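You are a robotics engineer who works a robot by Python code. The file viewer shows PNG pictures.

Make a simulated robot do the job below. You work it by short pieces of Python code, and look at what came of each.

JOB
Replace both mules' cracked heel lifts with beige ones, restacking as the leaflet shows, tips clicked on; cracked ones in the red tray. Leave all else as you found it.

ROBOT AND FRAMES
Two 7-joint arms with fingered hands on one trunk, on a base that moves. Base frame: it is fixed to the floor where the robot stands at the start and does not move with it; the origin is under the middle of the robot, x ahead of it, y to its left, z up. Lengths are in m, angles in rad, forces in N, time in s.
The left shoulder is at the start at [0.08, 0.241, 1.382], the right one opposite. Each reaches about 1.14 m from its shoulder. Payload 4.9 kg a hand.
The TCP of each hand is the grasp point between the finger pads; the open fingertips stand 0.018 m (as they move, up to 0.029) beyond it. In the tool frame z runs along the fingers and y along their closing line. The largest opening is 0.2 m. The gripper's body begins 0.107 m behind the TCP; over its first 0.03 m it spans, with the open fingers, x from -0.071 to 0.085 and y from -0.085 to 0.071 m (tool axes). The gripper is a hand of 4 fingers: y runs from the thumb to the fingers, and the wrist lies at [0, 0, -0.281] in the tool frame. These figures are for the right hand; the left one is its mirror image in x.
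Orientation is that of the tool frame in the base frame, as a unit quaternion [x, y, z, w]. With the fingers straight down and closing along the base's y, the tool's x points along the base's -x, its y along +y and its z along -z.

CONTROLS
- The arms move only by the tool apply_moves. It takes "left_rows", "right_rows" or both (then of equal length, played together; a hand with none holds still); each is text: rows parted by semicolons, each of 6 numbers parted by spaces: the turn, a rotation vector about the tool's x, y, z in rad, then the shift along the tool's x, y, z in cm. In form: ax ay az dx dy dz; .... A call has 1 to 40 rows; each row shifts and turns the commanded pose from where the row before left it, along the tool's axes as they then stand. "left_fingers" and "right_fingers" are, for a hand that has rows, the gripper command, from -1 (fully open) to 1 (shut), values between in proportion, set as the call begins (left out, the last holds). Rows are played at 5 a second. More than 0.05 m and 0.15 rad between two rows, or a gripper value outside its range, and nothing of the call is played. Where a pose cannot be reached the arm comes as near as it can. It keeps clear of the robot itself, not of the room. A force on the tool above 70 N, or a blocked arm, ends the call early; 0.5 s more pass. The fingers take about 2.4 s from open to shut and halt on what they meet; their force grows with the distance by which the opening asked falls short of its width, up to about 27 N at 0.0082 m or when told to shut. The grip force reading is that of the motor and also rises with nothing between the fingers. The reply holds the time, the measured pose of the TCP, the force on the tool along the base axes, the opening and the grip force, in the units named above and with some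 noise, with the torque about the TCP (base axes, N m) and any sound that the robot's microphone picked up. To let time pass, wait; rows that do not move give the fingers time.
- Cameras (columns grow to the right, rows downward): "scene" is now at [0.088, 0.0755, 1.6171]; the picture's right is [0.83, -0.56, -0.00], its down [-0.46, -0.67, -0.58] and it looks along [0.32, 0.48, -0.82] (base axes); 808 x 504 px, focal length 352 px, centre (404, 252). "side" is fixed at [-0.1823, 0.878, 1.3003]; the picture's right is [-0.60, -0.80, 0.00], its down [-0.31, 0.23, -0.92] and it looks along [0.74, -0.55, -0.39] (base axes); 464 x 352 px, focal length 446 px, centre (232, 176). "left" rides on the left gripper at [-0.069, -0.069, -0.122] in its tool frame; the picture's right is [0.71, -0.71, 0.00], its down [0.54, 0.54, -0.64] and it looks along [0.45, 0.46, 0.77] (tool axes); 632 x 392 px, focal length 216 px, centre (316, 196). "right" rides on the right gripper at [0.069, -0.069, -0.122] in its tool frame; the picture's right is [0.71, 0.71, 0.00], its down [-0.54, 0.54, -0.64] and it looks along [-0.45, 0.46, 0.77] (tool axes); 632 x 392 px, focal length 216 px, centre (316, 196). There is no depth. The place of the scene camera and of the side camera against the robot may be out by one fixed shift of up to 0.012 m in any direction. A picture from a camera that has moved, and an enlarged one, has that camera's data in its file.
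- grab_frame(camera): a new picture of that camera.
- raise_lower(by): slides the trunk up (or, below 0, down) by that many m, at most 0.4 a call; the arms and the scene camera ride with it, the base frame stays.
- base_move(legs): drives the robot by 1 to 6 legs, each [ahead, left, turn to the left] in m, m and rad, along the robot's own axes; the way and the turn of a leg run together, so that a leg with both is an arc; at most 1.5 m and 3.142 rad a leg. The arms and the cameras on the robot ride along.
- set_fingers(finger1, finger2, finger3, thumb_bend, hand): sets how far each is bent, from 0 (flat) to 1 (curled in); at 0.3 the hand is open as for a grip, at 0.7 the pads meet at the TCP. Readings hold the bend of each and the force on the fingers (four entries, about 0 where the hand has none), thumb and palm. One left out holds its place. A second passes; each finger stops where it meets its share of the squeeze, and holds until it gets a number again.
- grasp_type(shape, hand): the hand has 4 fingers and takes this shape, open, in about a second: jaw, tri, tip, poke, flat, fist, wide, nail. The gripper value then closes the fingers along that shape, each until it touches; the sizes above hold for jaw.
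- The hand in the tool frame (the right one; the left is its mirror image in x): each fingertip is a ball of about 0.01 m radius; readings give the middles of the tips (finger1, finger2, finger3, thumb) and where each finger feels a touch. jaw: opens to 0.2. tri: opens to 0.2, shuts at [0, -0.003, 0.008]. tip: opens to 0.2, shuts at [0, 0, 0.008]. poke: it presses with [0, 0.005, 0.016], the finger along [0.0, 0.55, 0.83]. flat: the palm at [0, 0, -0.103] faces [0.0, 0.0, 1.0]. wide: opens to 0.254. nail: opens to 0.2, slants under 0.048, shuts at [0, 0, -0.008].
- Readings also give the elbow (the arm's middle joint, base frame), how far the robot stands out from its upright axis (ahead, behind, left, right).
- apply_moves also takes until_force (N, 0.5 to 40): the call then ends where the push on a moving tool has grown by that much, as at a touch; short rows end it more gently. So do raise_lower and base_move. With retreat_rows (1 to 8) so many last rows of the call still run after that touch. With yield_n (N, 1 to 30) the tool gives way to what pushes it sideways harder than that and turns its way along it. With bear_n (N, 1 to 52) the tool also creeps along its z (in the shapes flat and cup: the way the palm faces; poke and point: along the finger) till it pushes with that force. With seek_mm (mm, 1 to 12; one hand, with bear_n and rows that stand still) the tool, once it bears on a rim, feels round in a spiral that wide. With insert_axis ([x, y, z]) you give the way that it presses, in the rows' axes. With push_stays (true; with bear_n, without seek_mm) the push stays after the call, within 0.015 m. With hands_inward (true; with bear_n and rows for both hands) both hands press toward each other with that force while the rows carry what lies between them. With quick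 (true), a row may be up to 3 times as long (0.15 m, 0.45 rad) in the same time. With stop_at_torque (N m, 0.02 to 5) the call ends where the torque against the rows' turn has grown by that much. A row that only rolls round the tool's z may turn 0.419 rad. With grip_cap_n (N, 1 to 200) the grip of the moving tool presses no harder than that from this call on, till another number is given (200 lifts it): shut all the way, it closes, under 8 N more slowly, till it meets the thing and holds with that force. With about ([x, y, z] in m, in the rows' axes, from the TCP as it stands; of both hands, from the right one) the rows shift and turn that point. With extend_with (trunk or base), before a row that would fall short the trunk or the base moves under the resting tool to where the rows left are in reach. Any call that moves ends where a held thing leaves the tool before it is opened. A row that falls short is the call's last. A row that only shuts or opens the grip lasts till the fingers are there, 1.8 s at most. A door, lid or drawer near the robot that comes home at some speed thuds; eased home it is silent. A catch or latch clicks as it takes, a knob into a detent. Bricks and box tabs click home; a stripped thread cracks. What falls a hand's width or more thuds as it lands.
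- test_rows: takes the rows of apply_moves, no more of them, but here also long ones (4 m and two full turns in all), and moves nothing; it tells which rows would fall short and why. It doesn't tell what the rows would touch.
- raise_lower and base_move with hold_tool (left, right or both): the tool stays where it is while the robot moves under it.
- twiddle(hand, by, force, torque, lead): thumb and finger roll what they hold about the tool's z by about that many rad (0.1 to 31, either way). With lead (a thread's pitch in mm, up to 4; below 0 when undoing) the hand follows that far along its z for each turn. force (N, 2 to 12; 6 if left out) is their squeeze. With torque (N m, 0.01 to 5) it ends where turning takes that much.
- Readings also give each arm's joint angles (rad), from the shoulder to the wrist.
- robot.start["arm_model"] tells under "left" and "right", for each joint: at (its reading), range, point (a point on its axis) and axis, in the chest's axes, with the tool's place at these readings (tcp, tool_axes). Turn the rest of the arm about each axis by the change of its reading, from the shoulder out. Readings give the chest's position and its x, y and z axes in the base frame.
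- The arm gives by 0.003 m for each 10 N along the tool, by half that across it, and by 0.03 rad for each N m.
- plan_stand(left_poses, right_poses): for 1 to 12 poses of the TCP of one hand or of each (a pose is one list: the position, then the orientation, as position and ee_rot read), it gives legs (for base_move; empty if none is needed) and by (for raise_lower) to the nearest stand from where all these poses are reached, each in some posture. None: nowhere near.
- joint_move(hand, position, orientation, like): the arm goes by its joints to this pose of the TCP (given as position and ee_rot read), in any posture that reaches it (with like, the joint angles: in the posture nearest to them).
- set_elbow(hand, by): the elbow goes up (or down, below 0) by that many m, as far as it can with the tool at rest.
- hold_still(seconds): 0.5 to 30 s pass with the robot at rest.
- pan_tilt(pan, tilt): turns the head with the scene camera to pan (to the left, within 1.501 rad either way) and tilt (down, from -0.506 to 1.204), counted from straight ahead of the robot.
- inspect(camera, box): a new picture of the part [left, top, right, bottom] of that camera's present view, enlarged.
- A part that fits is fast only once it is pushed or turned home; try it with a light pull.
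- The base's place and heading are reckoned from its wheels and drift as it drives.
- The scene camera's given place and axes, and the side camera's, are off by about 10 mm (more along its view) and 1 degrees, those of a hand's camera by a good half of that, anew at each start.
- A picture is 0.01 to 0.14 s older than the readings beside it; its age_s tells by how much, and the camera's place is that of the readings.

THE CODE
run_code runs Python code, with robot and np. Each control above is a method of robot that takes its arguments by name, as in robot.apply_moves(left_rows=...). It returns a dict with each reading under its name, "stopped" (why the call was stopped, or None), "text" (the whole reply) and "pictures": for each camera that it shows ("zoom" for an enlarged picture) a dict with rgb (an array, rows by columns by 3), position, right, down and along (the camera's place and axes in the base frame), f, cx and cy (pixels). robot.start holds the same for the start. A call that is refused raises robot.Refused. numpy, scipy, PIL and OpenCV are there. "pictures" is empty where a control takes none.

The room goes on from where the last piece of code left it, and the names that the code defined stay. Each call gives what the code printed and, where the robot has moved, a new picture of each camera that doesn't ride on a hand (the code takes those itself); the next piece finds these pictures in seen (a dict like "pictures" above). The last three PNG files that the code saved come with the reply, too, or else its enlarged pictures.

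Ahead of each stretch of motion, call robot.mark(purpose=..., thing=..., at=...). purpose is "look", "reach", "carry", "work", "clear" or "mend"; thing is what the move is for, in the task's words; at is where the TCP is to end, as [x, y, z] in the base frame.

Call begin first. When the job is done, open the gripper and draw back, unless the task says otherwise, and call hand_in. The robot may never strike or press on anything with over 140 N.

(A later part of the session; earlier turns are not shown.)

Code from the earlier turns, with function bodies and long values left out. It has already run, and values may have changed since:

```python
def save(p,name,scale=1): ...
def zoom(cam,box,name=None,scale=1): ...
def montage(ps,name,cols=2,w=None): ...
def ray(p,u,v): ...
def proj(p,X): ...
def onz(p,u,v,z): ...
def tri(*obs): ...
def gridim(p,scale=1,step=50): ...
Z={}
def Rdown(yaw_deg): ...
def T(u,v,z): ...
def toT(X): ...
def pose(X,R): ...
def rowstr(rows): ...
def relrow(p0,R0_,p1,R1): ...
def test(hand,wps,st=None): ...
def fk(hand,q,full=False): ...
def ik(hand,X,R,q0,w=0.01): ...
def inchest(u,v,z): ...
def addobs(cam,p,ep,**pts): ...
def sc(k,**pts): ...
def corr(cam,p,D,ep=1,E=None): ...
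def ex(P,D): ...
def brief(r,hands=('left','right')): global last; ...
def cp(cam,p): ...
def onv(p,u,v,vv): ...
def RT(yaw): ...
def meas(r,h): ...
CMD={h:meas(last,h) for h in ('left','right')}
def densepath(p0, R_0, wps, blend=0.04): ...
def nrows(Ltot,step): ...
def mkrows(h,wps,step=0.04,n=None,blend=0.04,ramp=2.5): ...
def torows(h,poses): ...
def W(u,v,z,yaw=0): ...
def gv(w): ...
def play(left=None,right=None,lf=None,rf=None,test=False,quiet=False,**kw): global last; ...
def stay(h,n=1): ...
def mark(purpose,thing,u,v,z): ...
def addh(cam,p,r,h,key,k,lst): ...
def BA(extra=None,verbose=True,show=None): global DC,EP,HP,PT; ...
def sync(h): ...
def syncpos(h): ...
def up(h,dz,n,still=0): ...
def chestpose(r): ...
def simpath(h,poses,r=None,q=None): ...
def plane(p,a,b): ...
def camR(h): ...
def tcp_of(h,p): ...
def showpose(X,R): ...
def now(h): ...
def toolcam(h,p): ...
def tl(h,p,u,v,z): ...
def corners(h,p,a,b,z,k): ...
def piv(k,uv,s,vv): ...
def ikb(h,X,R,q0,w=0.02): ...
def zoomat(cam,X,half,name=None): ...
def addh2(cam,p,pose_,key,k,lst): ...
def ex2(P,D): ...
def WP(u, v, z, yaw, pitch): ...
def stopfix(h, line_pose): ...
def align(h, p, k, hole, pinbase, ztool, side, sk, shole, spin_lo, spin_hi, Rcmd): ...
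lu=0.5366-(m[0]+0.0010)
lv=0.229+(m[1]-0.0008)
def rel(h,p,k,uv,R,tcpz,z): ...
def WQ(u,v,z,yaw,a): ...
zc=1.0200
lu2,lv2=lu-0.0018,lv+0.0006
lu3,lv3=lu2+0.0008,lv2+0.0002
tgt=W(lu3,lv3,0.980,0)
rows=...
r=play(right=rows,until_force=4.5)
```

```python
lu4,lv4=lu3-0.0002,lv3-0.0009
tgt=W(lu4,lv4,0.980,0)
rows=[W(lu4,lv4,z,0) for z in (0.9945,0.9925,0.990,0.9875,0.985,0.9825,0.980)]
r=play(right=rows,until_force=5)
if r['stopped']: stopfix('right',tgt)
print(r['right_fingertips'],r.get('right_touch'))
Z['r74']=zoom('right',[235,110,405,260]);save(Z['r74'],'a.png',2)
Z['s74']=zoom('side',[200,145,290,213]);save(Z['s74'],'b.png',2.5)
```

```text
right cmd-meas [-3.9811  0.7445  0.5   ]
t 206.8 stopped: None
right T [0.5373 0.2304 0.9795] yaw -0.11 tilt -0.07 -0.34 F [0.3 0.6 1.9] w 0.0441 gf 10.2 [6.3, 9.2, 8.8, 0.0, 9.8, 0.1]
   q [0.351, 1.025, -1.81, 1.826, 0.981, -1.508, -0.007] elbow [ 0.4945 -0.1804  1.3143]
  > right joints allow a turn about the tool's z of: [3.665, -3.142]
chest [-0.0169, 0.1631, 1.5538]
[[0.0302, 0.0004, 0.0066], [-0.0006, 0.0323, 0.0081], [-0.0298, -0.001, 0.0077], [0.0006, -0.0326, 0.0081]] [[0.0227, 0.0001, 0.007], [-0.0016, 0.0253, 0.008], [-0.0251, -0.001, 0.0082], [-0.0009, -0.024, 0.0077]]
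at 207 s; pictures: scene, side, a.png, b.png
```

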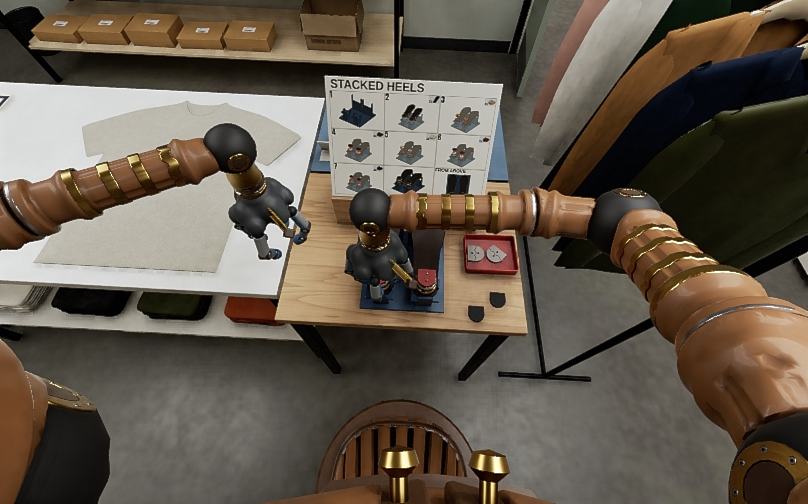

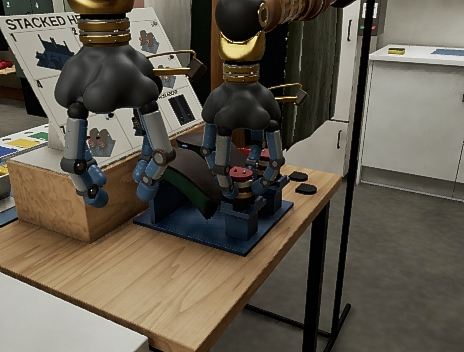

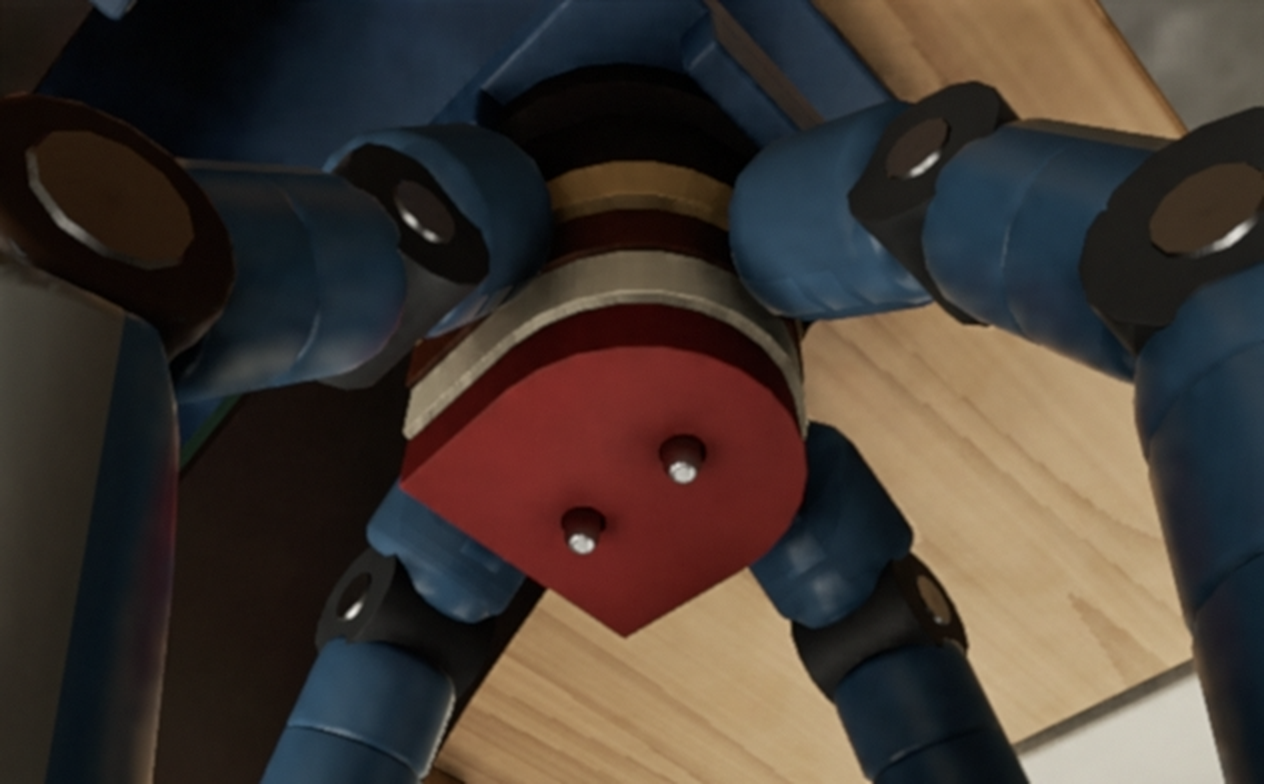

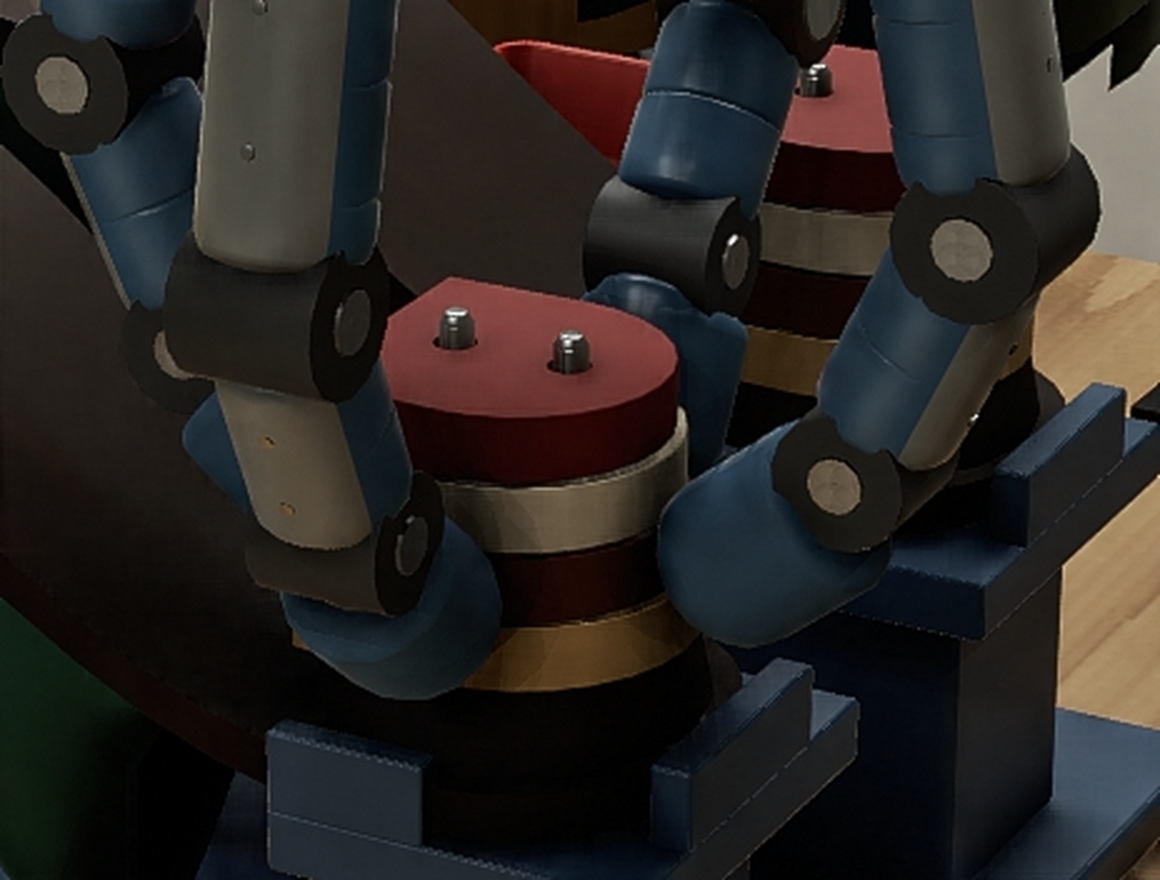

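```python
mark('clear',"left mule's brown, cream and red lifts",lu4,lv4,1.04)
r=play(right=stay('right',3),rf=gv(0.058),grip_cap_n=10,quiet=True)
print(r['right_fingertips'],r.get('right_touch'))
if not r.get('right_touch'):
    mark('reach',"left mule's tip",0.495,-0.03,0.879)
    rows=mkrows('right',[W(lu4,lv4,1.048,0),W(0.497,-0.015,1.048,0),W(0.495,-0.03,0.99,0),W(0.495,-0.03,0.912,0)],step=0.04,blend=0.03)
    r=play(right=rows)
    Z['r75']=zoom('right',[235,100,405,240]);gridim(Z['r75'],2,25).save('a.png')
    Z['s75']=zoom('side',[205,135,325,225]);save(Z['s75'],'b.png',2.5)
```

```text
[[0.0374, 0.0006, 0.008], [-0.0005, 0.0387, 0.0079], [-0.0385, 0.0003, 0.0077], [-0.0005, -0.0395, 0.0077]] None
right cmd-meas [-3.7945  2.3773 -1.2   ]
t 212.2 stopped: None
right T [ 0.4988 -0.0324  0.9132] yaw -0.11 tilt 0.06 -0.25 F [ 0.6 -0.3  0.2] w 0.0575 gf 0.0 [0.0, 0.0, 0.1, 0.0, 0.0, 0.2]
   q [1.019, 1.093, -2.201, 2.053, 0.833, -1.321, -0.278] elbow [ 0.3551 -0.4024  1.3276]
  > right joints allow a turn about the tool's z of: [4.014, -3.142]
chest [-0.0163, 0.1615, 1.5542]
at 212 s; pictures: scene, side, a.png, b.png
```

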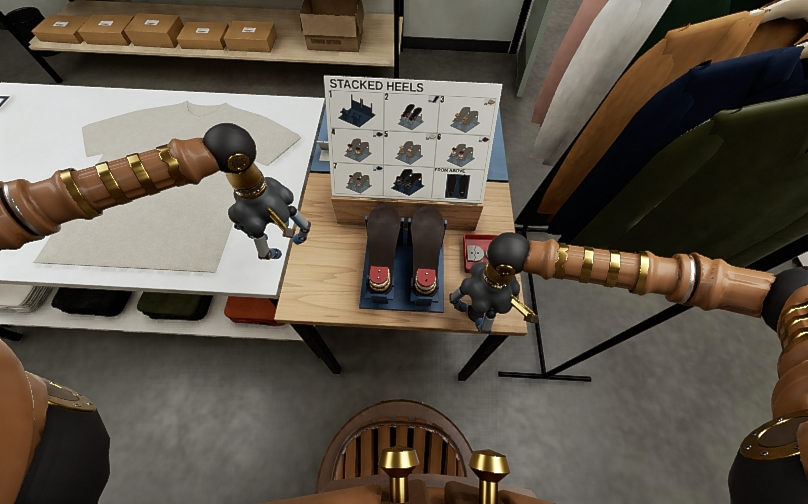

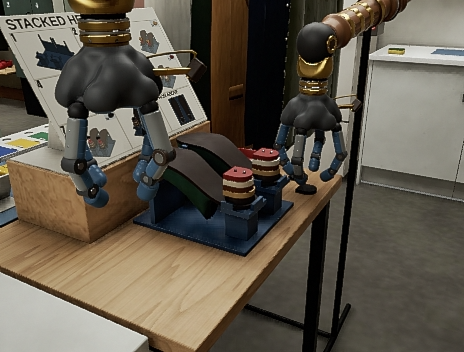

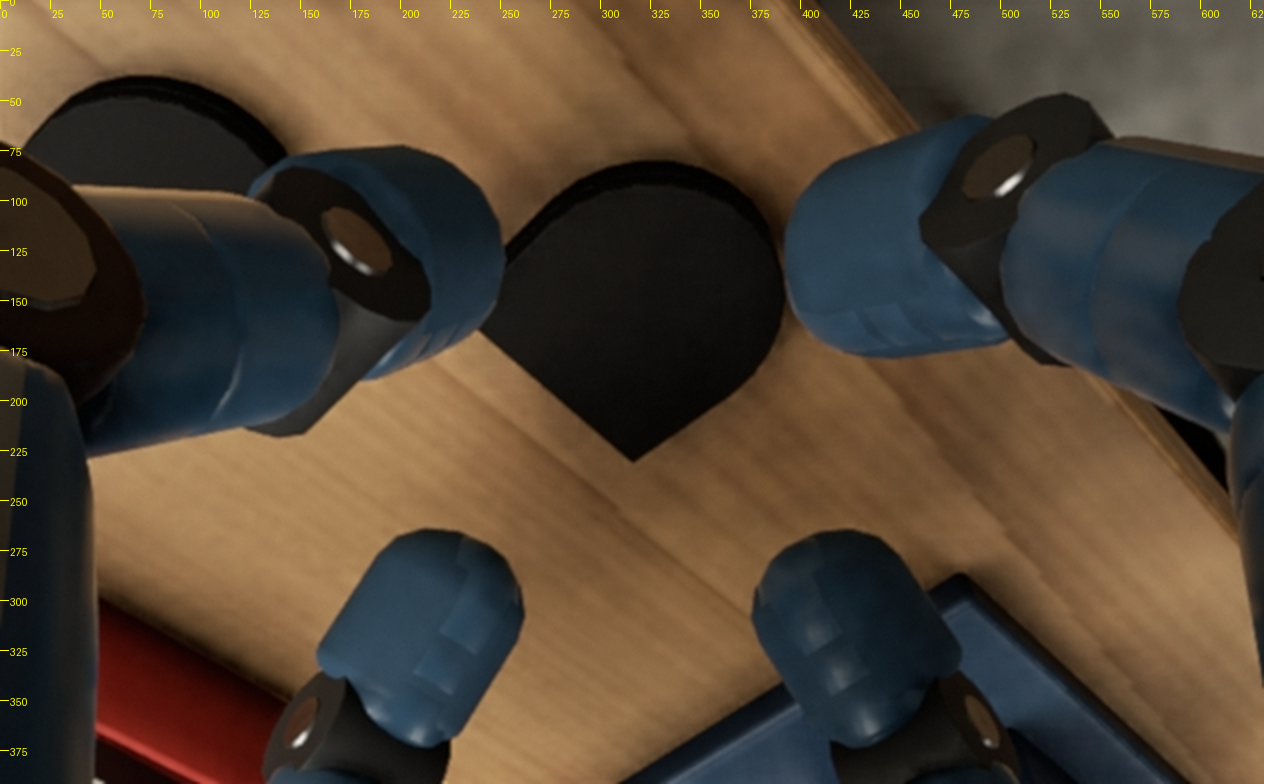

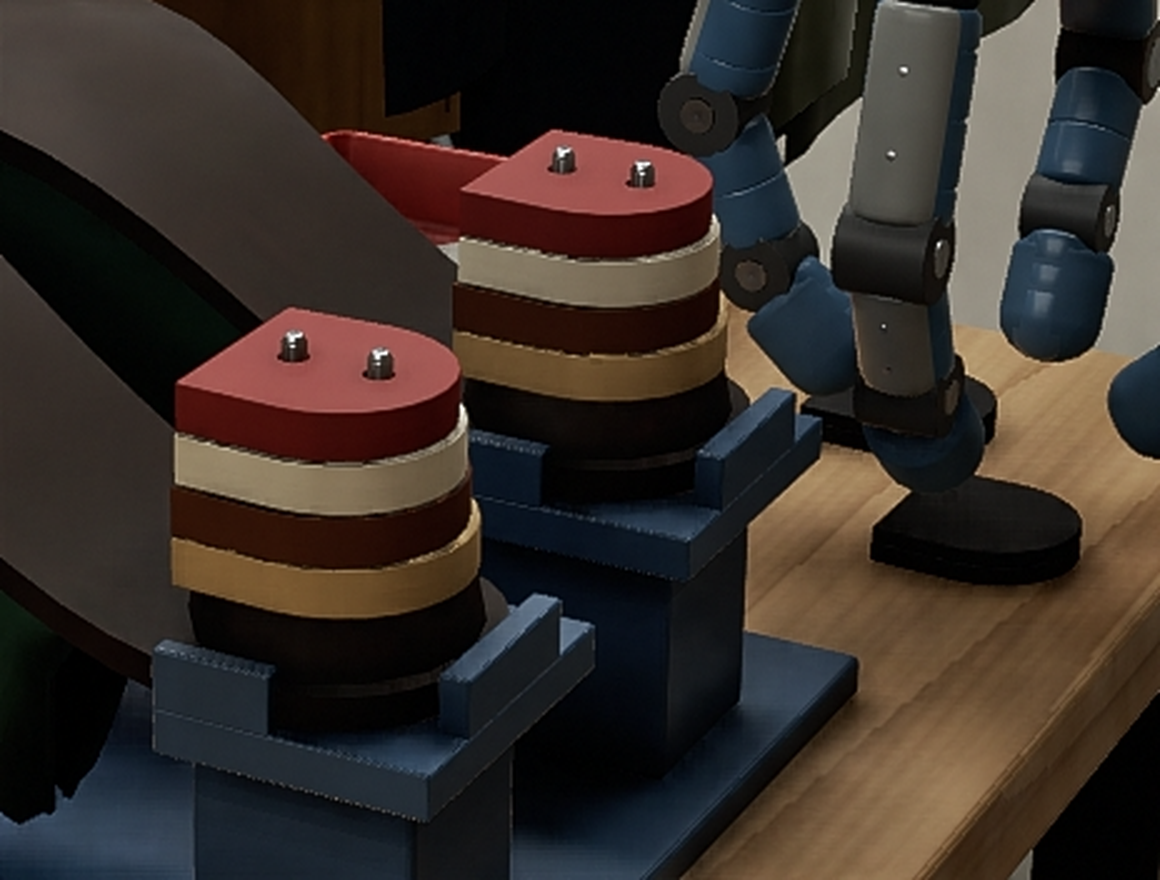

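```python
X,R=now('right')
for z in (0.0424,0.0444,0.0464): corners('right',Z['r75'],(478,328),(633,462),z,2)
def outline(h,p,z,pts,k):
    return np.array([tl(h,p,a/k,b/k,z)[:2]*1000 for a,b in pts])
print(outline('right',Z['r75'],0.0444,[(478,328),(505,268),(560,215),(650,184),(740,210),(783,285),(757,375),(633,462)],2).round(1))
ims=[Z['r7'],Z['r8'],Z['r12']]
save(Z['r7'],'a.png',2);save(Z['r8'],'b.png',2);save(Z['s7'],'c.png',2)
print([k for k in Z])
```

```text
right now T [ 0.5002 -0.0329  0.9128] yaw -0.27  z-axis(u,v) deg -0.11 -0.14 | cmd-now mm [-5.2479  2.9307 -0.8013]
mid [-17.55   1.43  42.4 ] len 36.19 ang 91.91
mid [-18.57   2.3   44.4 ] len 36.62 ang 91.91
mid [-19.59   3.18  46.4 ] len 37.06 ang 91.91
[[-18.  -16. ]
 [ -7.  -20. ]
 [  5.3 -20. ]
 [ 18.2 -14. ]
 [ 24.8  -1.5]
 [ 21.3  12.6]
 [  7.7  22.3]
 [-19.2  20.6]]
['sA', 'sB', 'lA', 'lB', 'rH', 'sH', 'sH2', 'cH', 'sJ', 'r1', 'c2', 'r2', 'c3', 'c4', 'r3', 's3', 'r4', 'r5', 's4', 'r6', 's5', 'r7', 's6', 's7', 'r8', 'r9', 'r10', 'r11', 's8', 'r12', 's9', 'r13', 's10', 'r14', 'r15', 's11', 'r16', 's12', 'r17', 's13', 'r18', 's14', 'r19', 'l1', 'l1A', 'l1B', 'l2', 'l3', 's15', 's16', 'l4', 's17', 'l5', 's18', 'l6', 's19', 'c5', 'l7', 'l8', 's20', 'l9', 's21', 'l10', 's22', 'l11', 'l12', 's23', 'l13', 'l14', 's24', 'l15', 's25', 'l16', 'c6', 'l17', 'sBox', 'l18', 's26', 'l19', 'l20', 'l21', 's27', 'l22', 's28', 'l23', 's29', 'l24', 's30', 'r20', 's31', 'r21', 's32', 'r22', 's33', 'r23', 's34', 'r24', 's35', 'r25', 's36', 'r26', 's37', 'l25', 's38', 'l26', 's39', 's60', 'l60', 's61', 'l61', 'tray2', 'leaf2', 'leaf3', 'l62', 'c62', 'l63', 'c63', 'l64', 'c64', 'cB', 'l65', 'c65', 'l66', 's66', 'l67', 's67', 'l68', 's68', 'l69', 's69', 's70', 'r71', 's71', 'r72', 's72', 'r73', 's73', 'r74', 's74', 'r75', 's75']
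at 212 s; pictures: a.png, b.png, c.png
```

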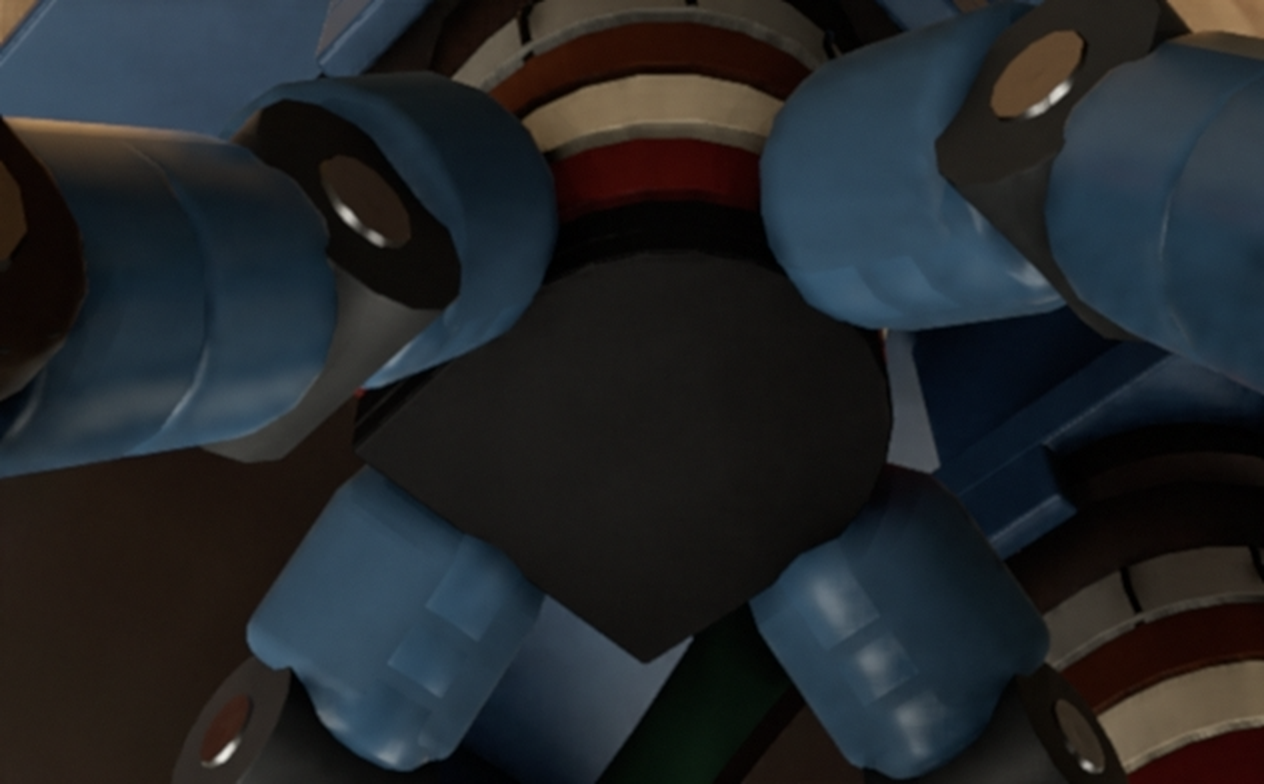

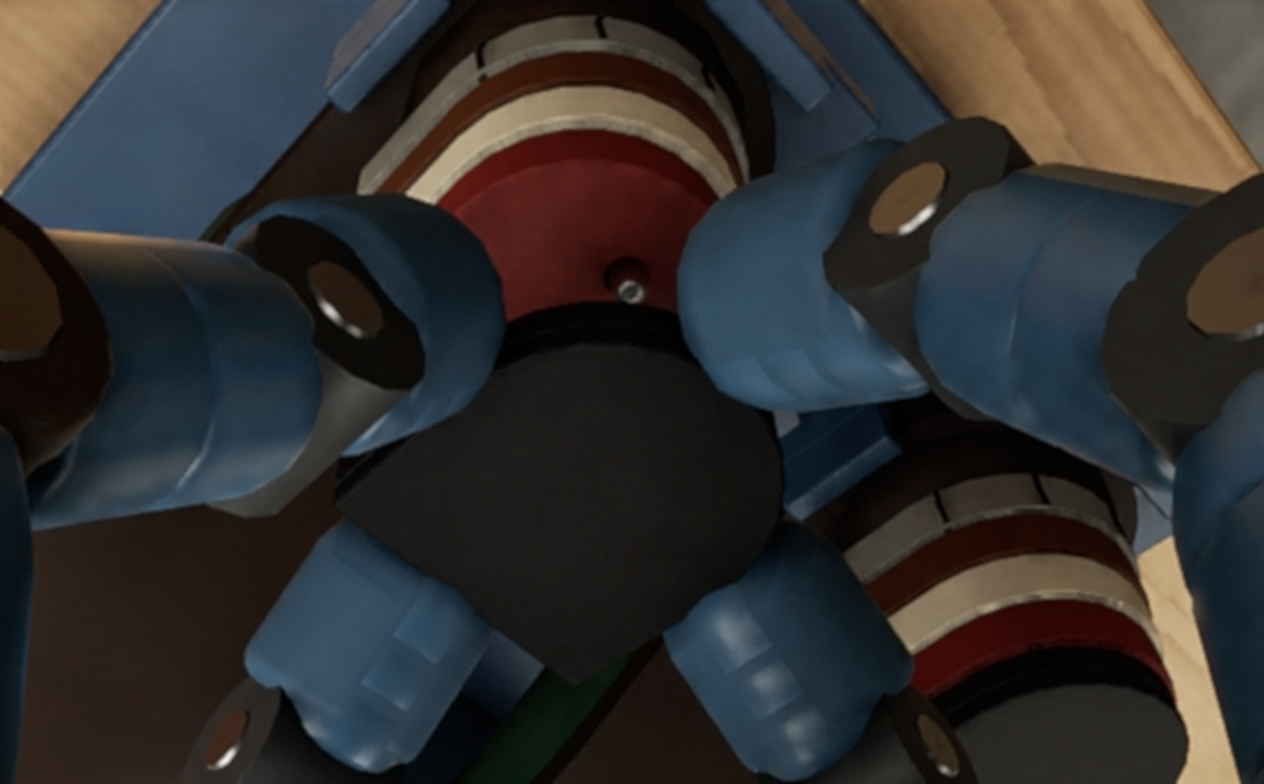

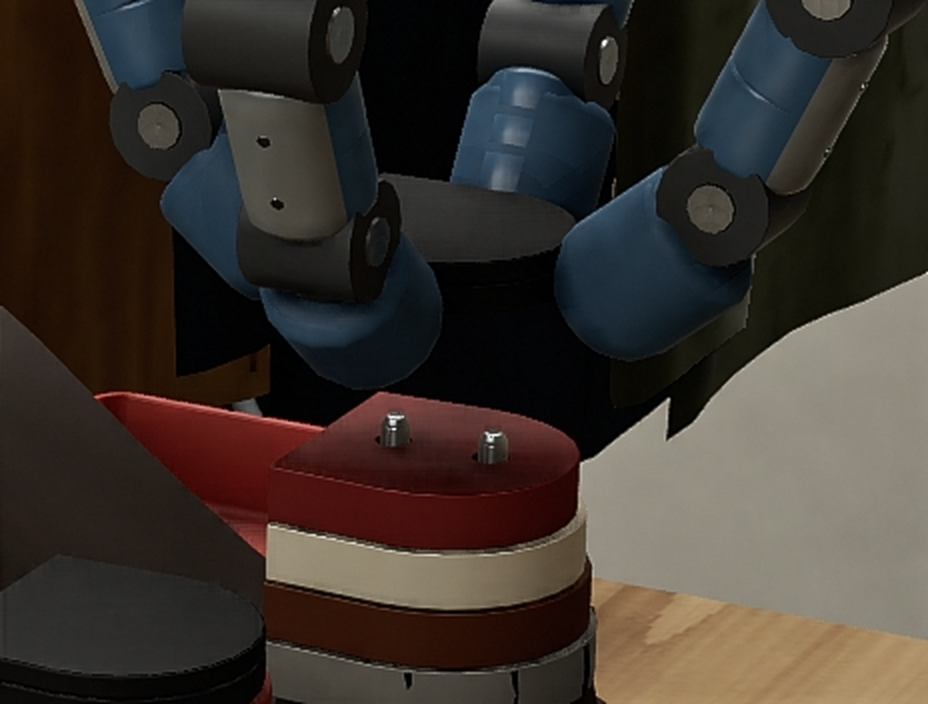

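```python
tu,tv,ty=0.495-0.0024,-0.03-0.0012,-1.5
tgt=W(tu,tv,0.875,ty)
r=play(right=mkrows('right',[W(tu,tv,0.895,ty),tgt],step=0.006,blend=0.005),until_force=3)
if r['stopped']: stopfix('right',tgt)
Z['r76']=zoom('right',[235,120,405,260]);gridim(Z['r76'],2,25).save('a.png')
```

```text
right cmd-meas [0. 0. 0.]
t 214.6 stopped: stopped in row 9 (right hand): the force on the tool changed by as much as was asked; the commanded pose now lies on the row's line, as far along as the tool got
right T [ 0.4951 -0.032   0.8794] yaw -1.64 tilt 0.16 -0.38 F [ 0.4 -0.3  1.8] w 0.0579 gf 0.0 [0.0, 0.1, 1.0, 0.0, 0.1, 0.0]
   q [1.019, 1.051, -2.236, 1.988, 0.794, -1.283, -0.272] elbow [ 0.3463 -0.3929  1.3088]
  > right joints allow a turn about the tool's z of: [4.014, -3.142]
  > stopped in row 9 (right hand): the force on the tool changed by as much as was asked; the commanded pose now lies on the row's line, as far along as the tool got
chest [-0.0163, 0.1615, 1.5542]
at 215 s; pictures: scene, side, a.png
```

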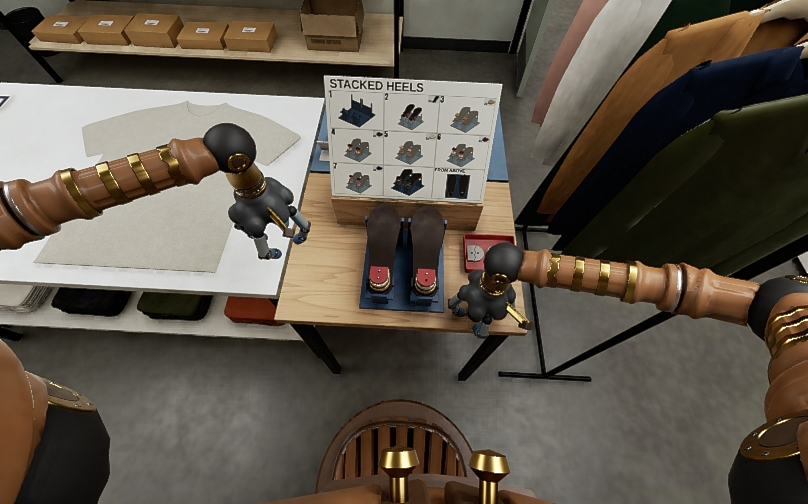

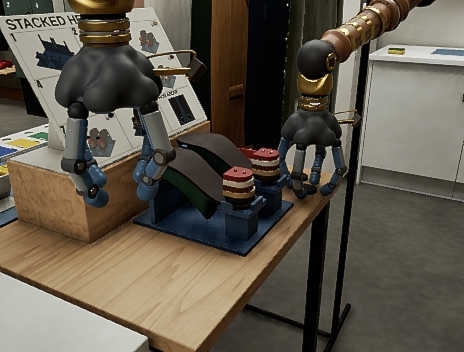

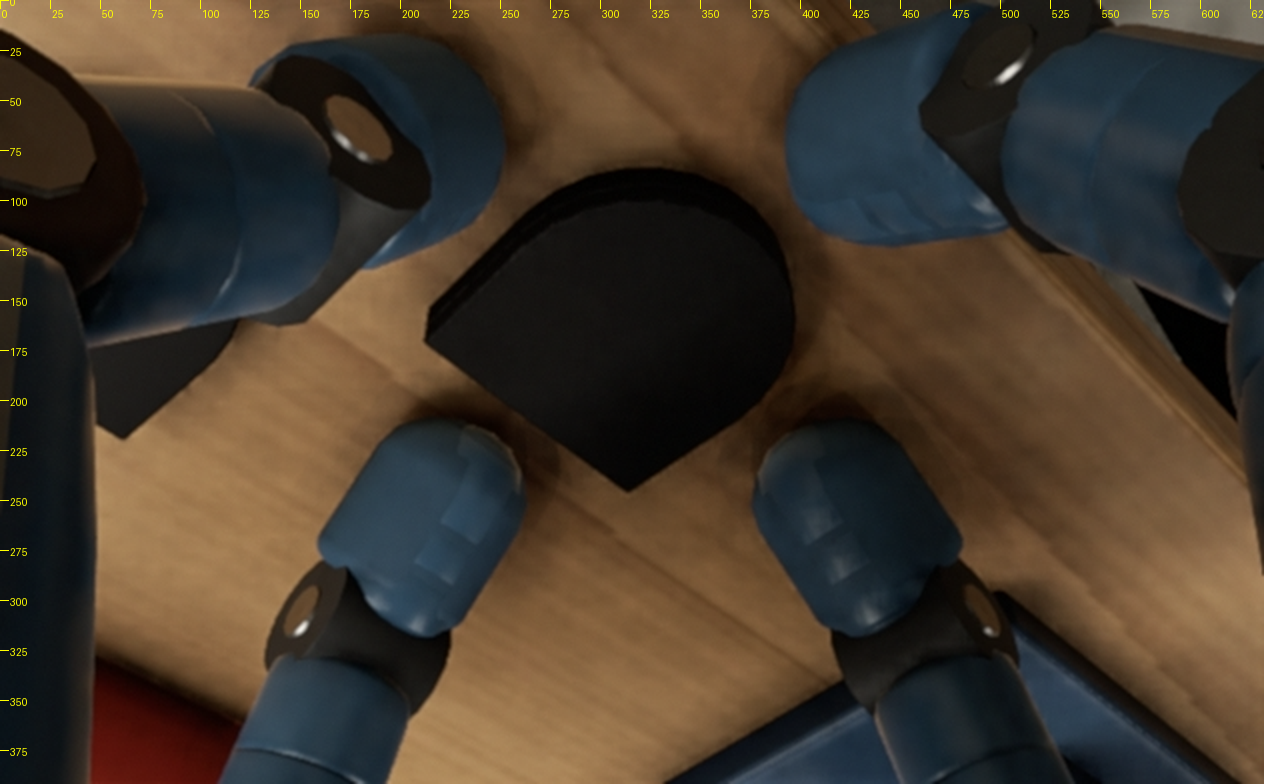

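```python
corners('right',Z['r76'],(425,342),(628,492),0.0106,2)
line=CMD['right']
r=play(right=stay('right',6),rf=1,bear_n=5,grip_cap_n=7)
stopfix('right',line)
print(r['right_fingertips'],r.get('right_touch'),r['right_bend'])
Z['r77']=zoom('right',[235,120,405,260]);gridim(Z['r77'],2,25).save('a.png')
Z['s77']=zoom('side',[275,158,345,211]);save(Z['s77'],'b.png',2)
```

```text
mid [-21.3    0.89  10.6 ] len 40.29 ang 90.37
right cmd-meas [0. 0. 0.]
t 217.1 stopped: None
right T [ 0.4951 -0.0325  0.8795] yaw -1.64 tilt 0.16 -0.38 F [ 1.2 -1.   4.2] w 0.0373 gf 7.0 [5.3, 7.1, 7.8, 0.1, 8.1, 0.0]
   q [1.021, 1.052, -2.236, 1.988, 0.794, -1.283, -0.272] elbow [ 0.3463 -0.3929  1.3088]
  > right joints allow a turn about the tool's z of: [4.014, -3.142]
chest [-0.0165, 0.1614, 1.5543]
[[0.0286, -0.0001, 0.0068], [0.0002, 0.0294, 0.0078], [-0.0287, 0.0003, 0.0083], [-0.0001, -0.0272, 0.0086]] [[0.0218, 0.0004, 0.0106], [-0.0005, 0.0228, 0.0109], [-0.0218, -0.0003, 0.0105], [-0.0001, -0.0201, 0.0108]] [0.63, 0.62, 0.62, 0.63]
at 217 s; pictures: scene, side, a.png, b.png
```

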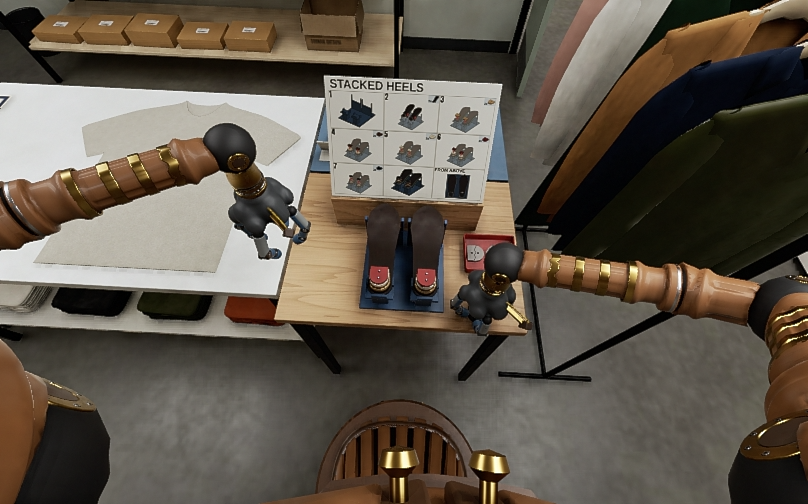

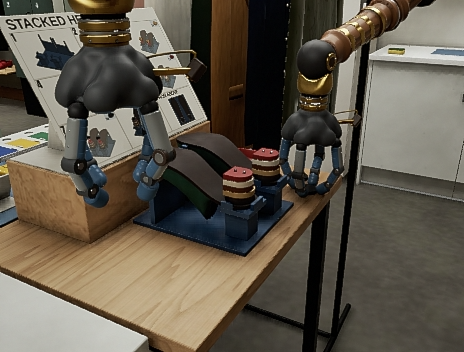

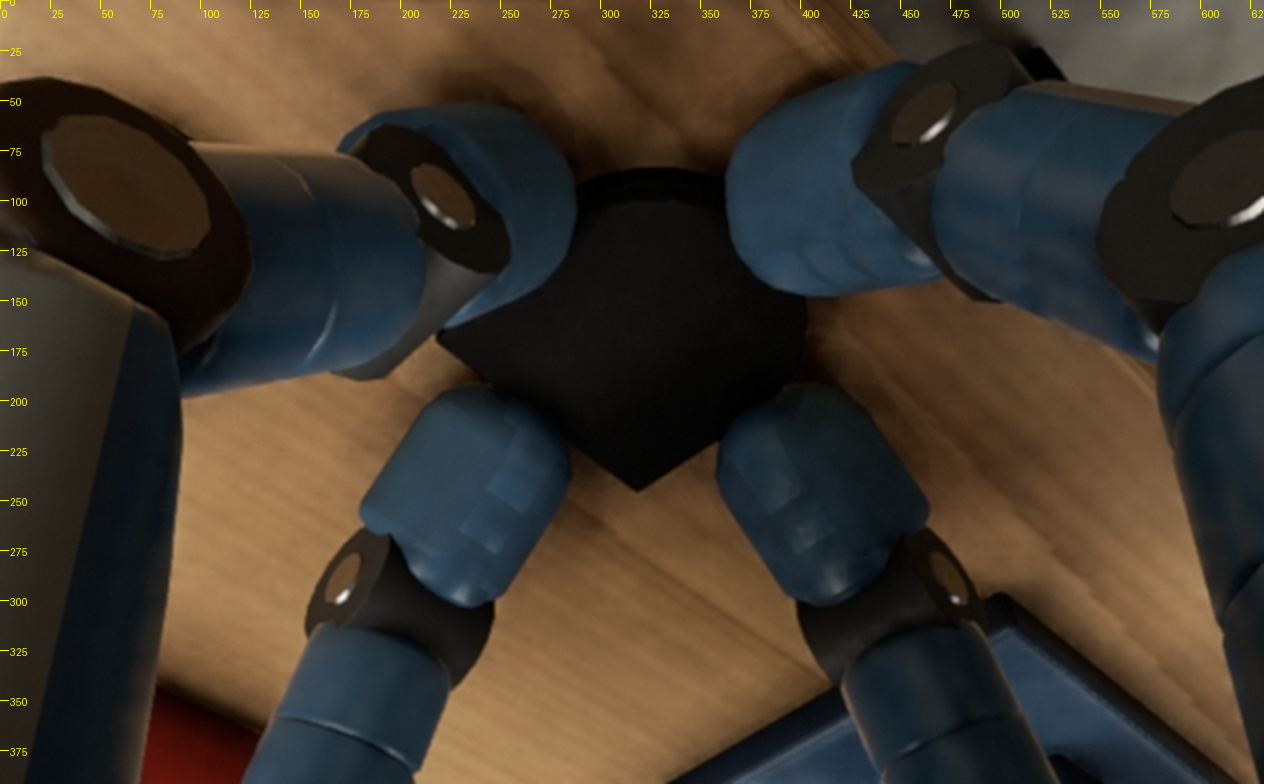

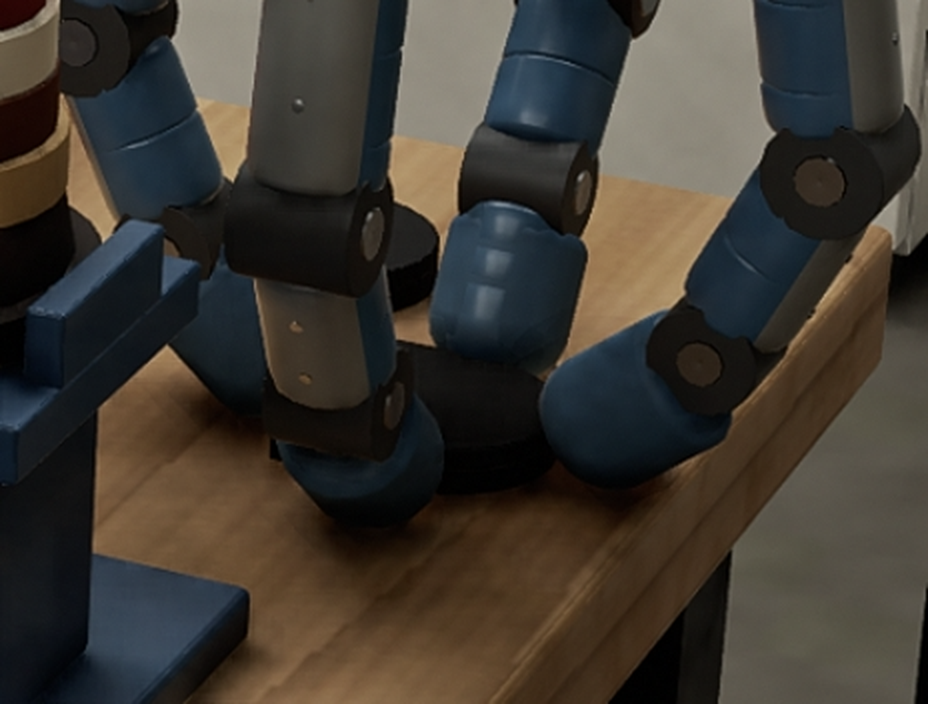

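```python
corners('right',Z['r77'],(436,340),(637,491),0.0107,2)
mark('carry',"left mule's tip",0.536,0.231,1.02)
r=play(right=up('right',0.024,5))
print(r['right_fingertips'],r.get('right_touch'),r['right_bend'])
Z['r78']=zoom('right',[235,120,405,260]);gridim(Z['r78'],2,25).save('a.png')
Z['s78']=zoom('side',[275,150,345,203]);save(Z['s78'],'b.png',2)
save(Z['r12'],'c.png',2)
```

```text
mid [-20.13   1.79  10.7 ] len 40.29 ang 90.68
right cmd-meas [-2.3461  1.1751  0.8   ]
t 218.4 stopped: None
right T [ 0.4949 -0.0324  0.9027] yaw -1.64 tilt 0.16 -0.38 F [ 0.7 -0.2  0.1] w 0.0336 gf 6.2 [2.3, 2.0, 2.7, 0.0, 1.1, 0.0]
   q [1.026, 1.075, -2.213, 2.039, 0.817, -1.316, -0.262] elbow [ 0.3517 -0.3968  1.3182]
  > right joints allow a turn about the tool's z of: [4.014, -3.142]
chest [-0.0164, 0.1614, 1.5542]
[[0.0248, -0.0002, 0.0059], [-0.0003, 0.0224, 0.0059], [-0.0237, -0.0002, 0.0057], [-0.0005, -0.0207, 0.006]] [[0.0234, -0.002, 0.0174], [0.0007, 0.0204, 0.0174], [-0.0213, -0.0045, 0.0169], [0.0012, -0.0228, 0.0173]] [0.65, 0.65, 0.65, 0.64]
at 218 s; pictures: scene, side, a.png, b.png, c.png
```

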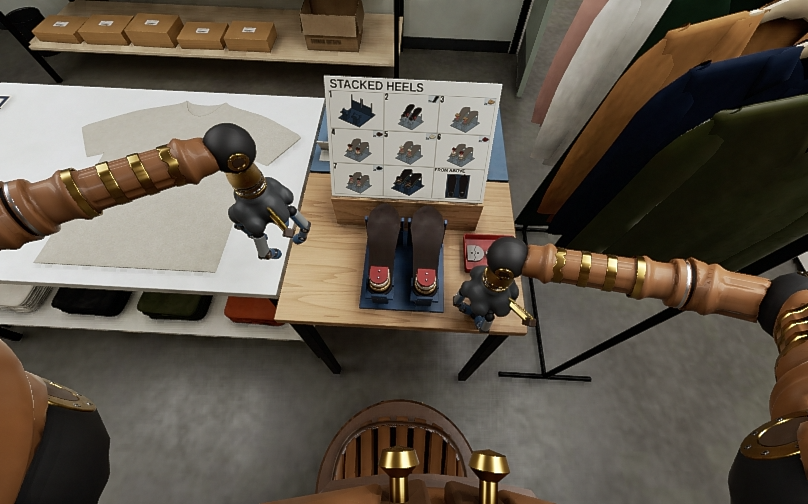

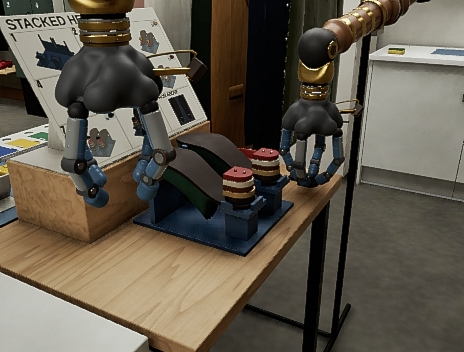

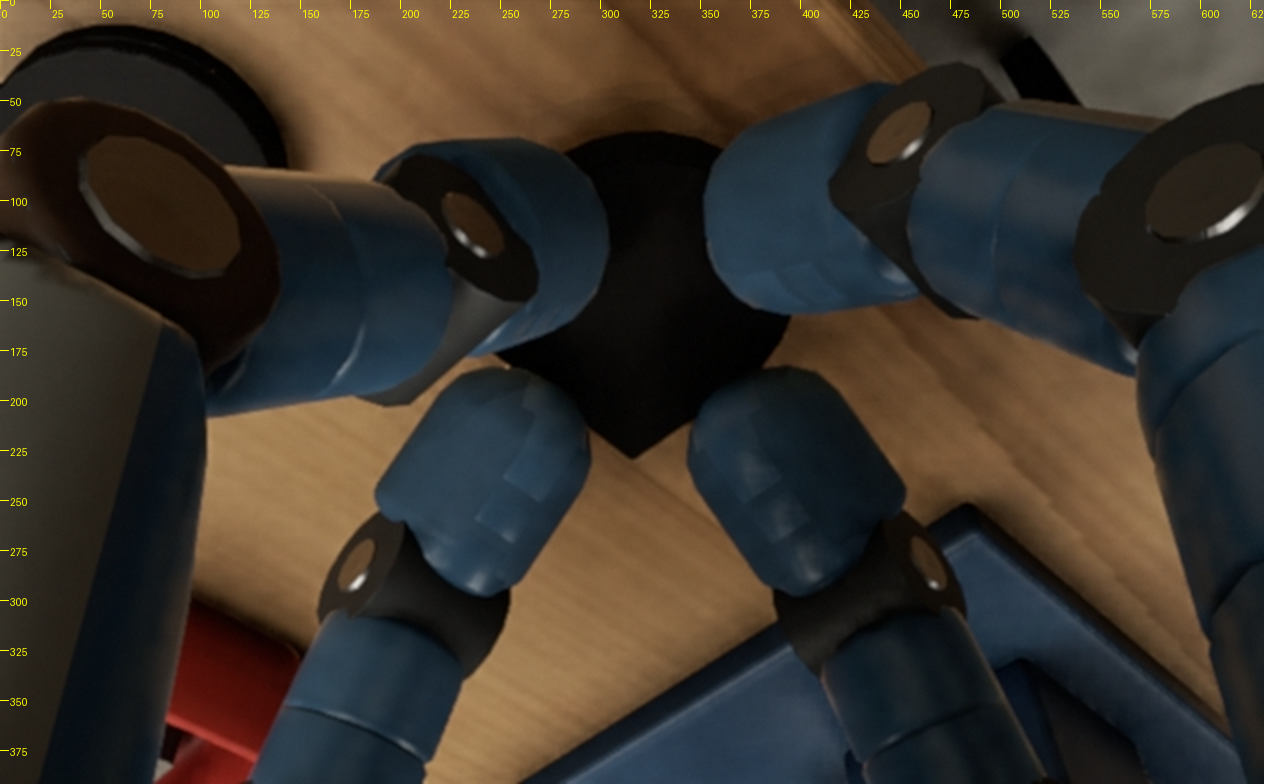

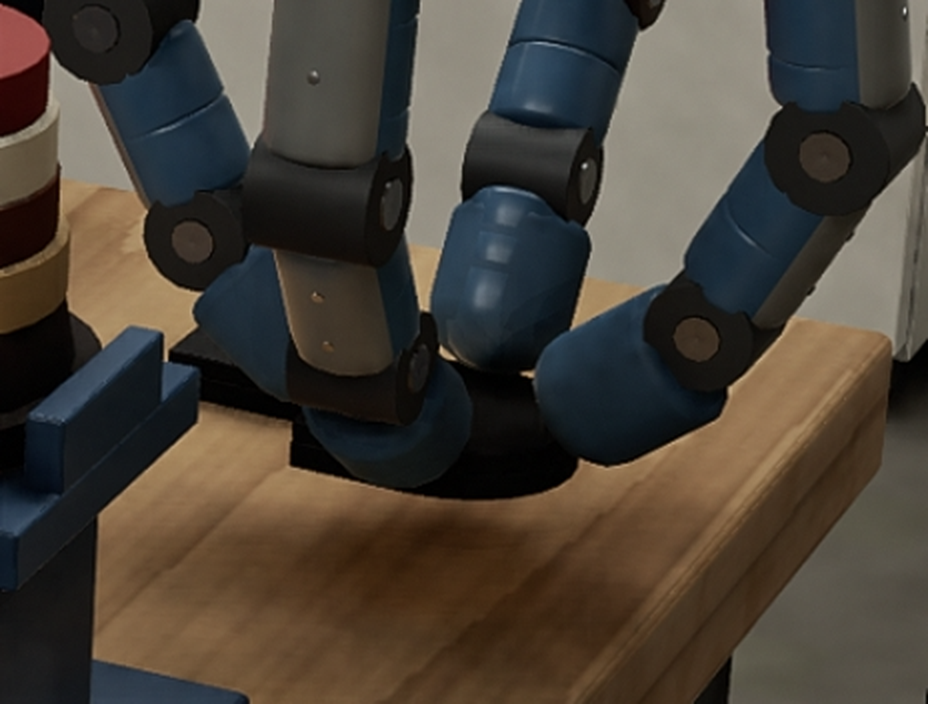

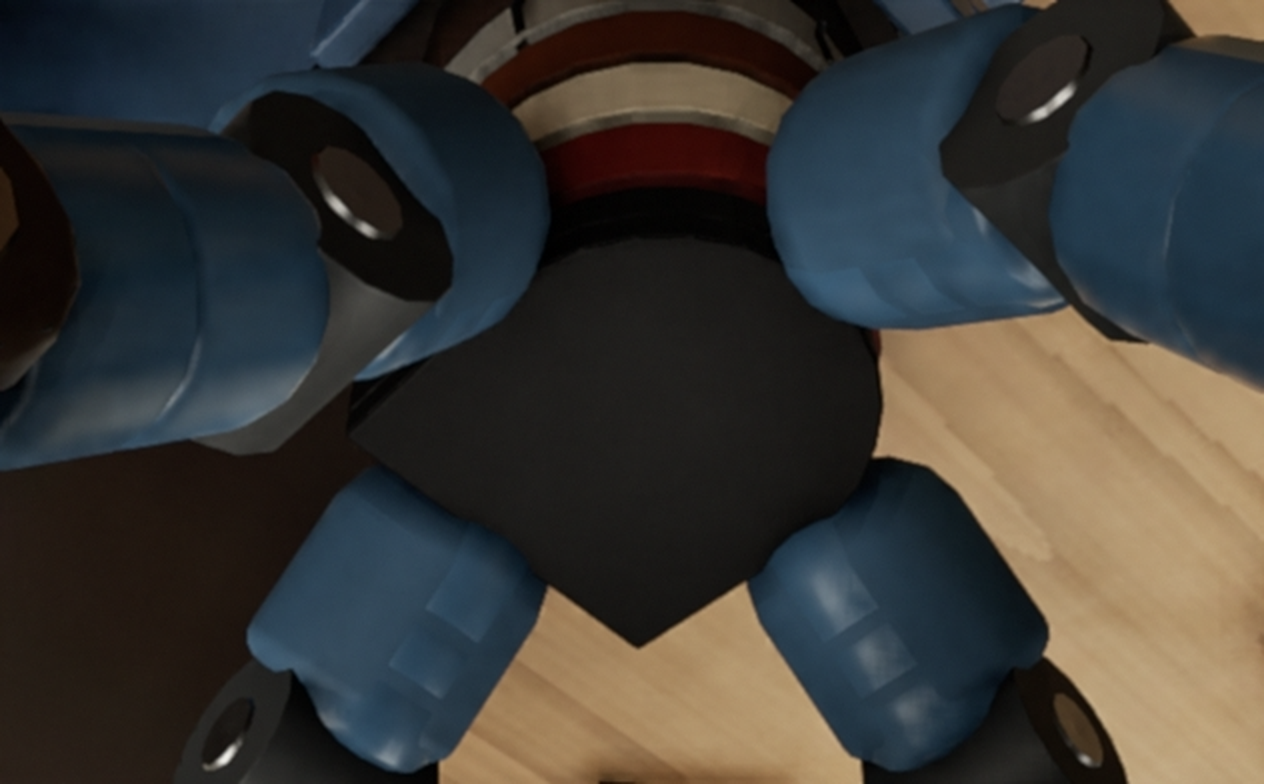

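```python
mark('mend',"left mule's tip",tu,tv,0.879)
tgt=W(tu,tv,0.8865,ty)
r=play(right=[W(tu,tv,z,ty) for z in (0.899,0.894,0.890,0.8865)],until_force=2.5)
if r['stopped']: stopfix('right',tgt)
r=play(right=stay('right',3),rf=gv(0.052),grip_cap_n=10)
print(r['right_fingertips'],r.get('right_touch'),r['right_bend'])
Z['r79']=zoom('right',[235,120,405,260]);gridim(Z['r79'],2,25).save('a.png')
Z['s79']=zoom('side',[275,158,345,211]);save(Z['s79'],'b.png',2)
```

```text
right cmd-meas [0. 0. 0.]
t 219.4 stopped: stopped in row 3 (right hand): the held thing left the tool; the commanded pose is now the measured one
right T [ 0.4947 -0.033   0.8989] yaw -1.64 tilt 0.18 -0.27 F [ 0.3  0.2 -0.3] w 0.0345 gf 6.4 [2.9, 1.8, 3.4, 0.0, 0.0, 0.0]
   q [1.025, 1.072, -2.218, 2.028, 0.813, -1.309, -0.265] elbow [ 0.3479 -0.3978  1.3187]
  > right joints allow a turn about the tool's z of: [4.014, -3.142]
  > stopped in row 3 (right hand): the held thing left the tool; the commanded pose is now the measured one
chest [-0.0164, 0.1615, 1.5542]
right cmd-meas [-2.2026  2.2092  0.2   ]
t 220.8 stopped: None
right T [ 0.4948 -0.0334  0.8987] yaw -1.64 tilt 0.27 -0.41 F [-0.2 -0.4  0.7] w 0.0518 gf 0.0 [0.0, 0.0, 0.0, 0.1, 0.0, 0.0]
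   q [1.026, 1.072, -2.218, 2.026, 0.813, -1.309, -0.265] elbow [ 0.3479 -0.3978  1.3187]
  > right joints allow a turn about the tool's z of: [4.014, -3.142]
chest [-0.0164, 0.1615, 1.5542]
[[0.0361, 0.0007, 0.0075], [0.0003, 0.0369, 0.0084], [-0.0359, 0.0003, 0.0082], [-0.0004, -0.0358, 0.0081]] None [0.6, 0.59, 0.6, 0.6]
at 221 s; pictures: scene, side, a.png, b.png
```

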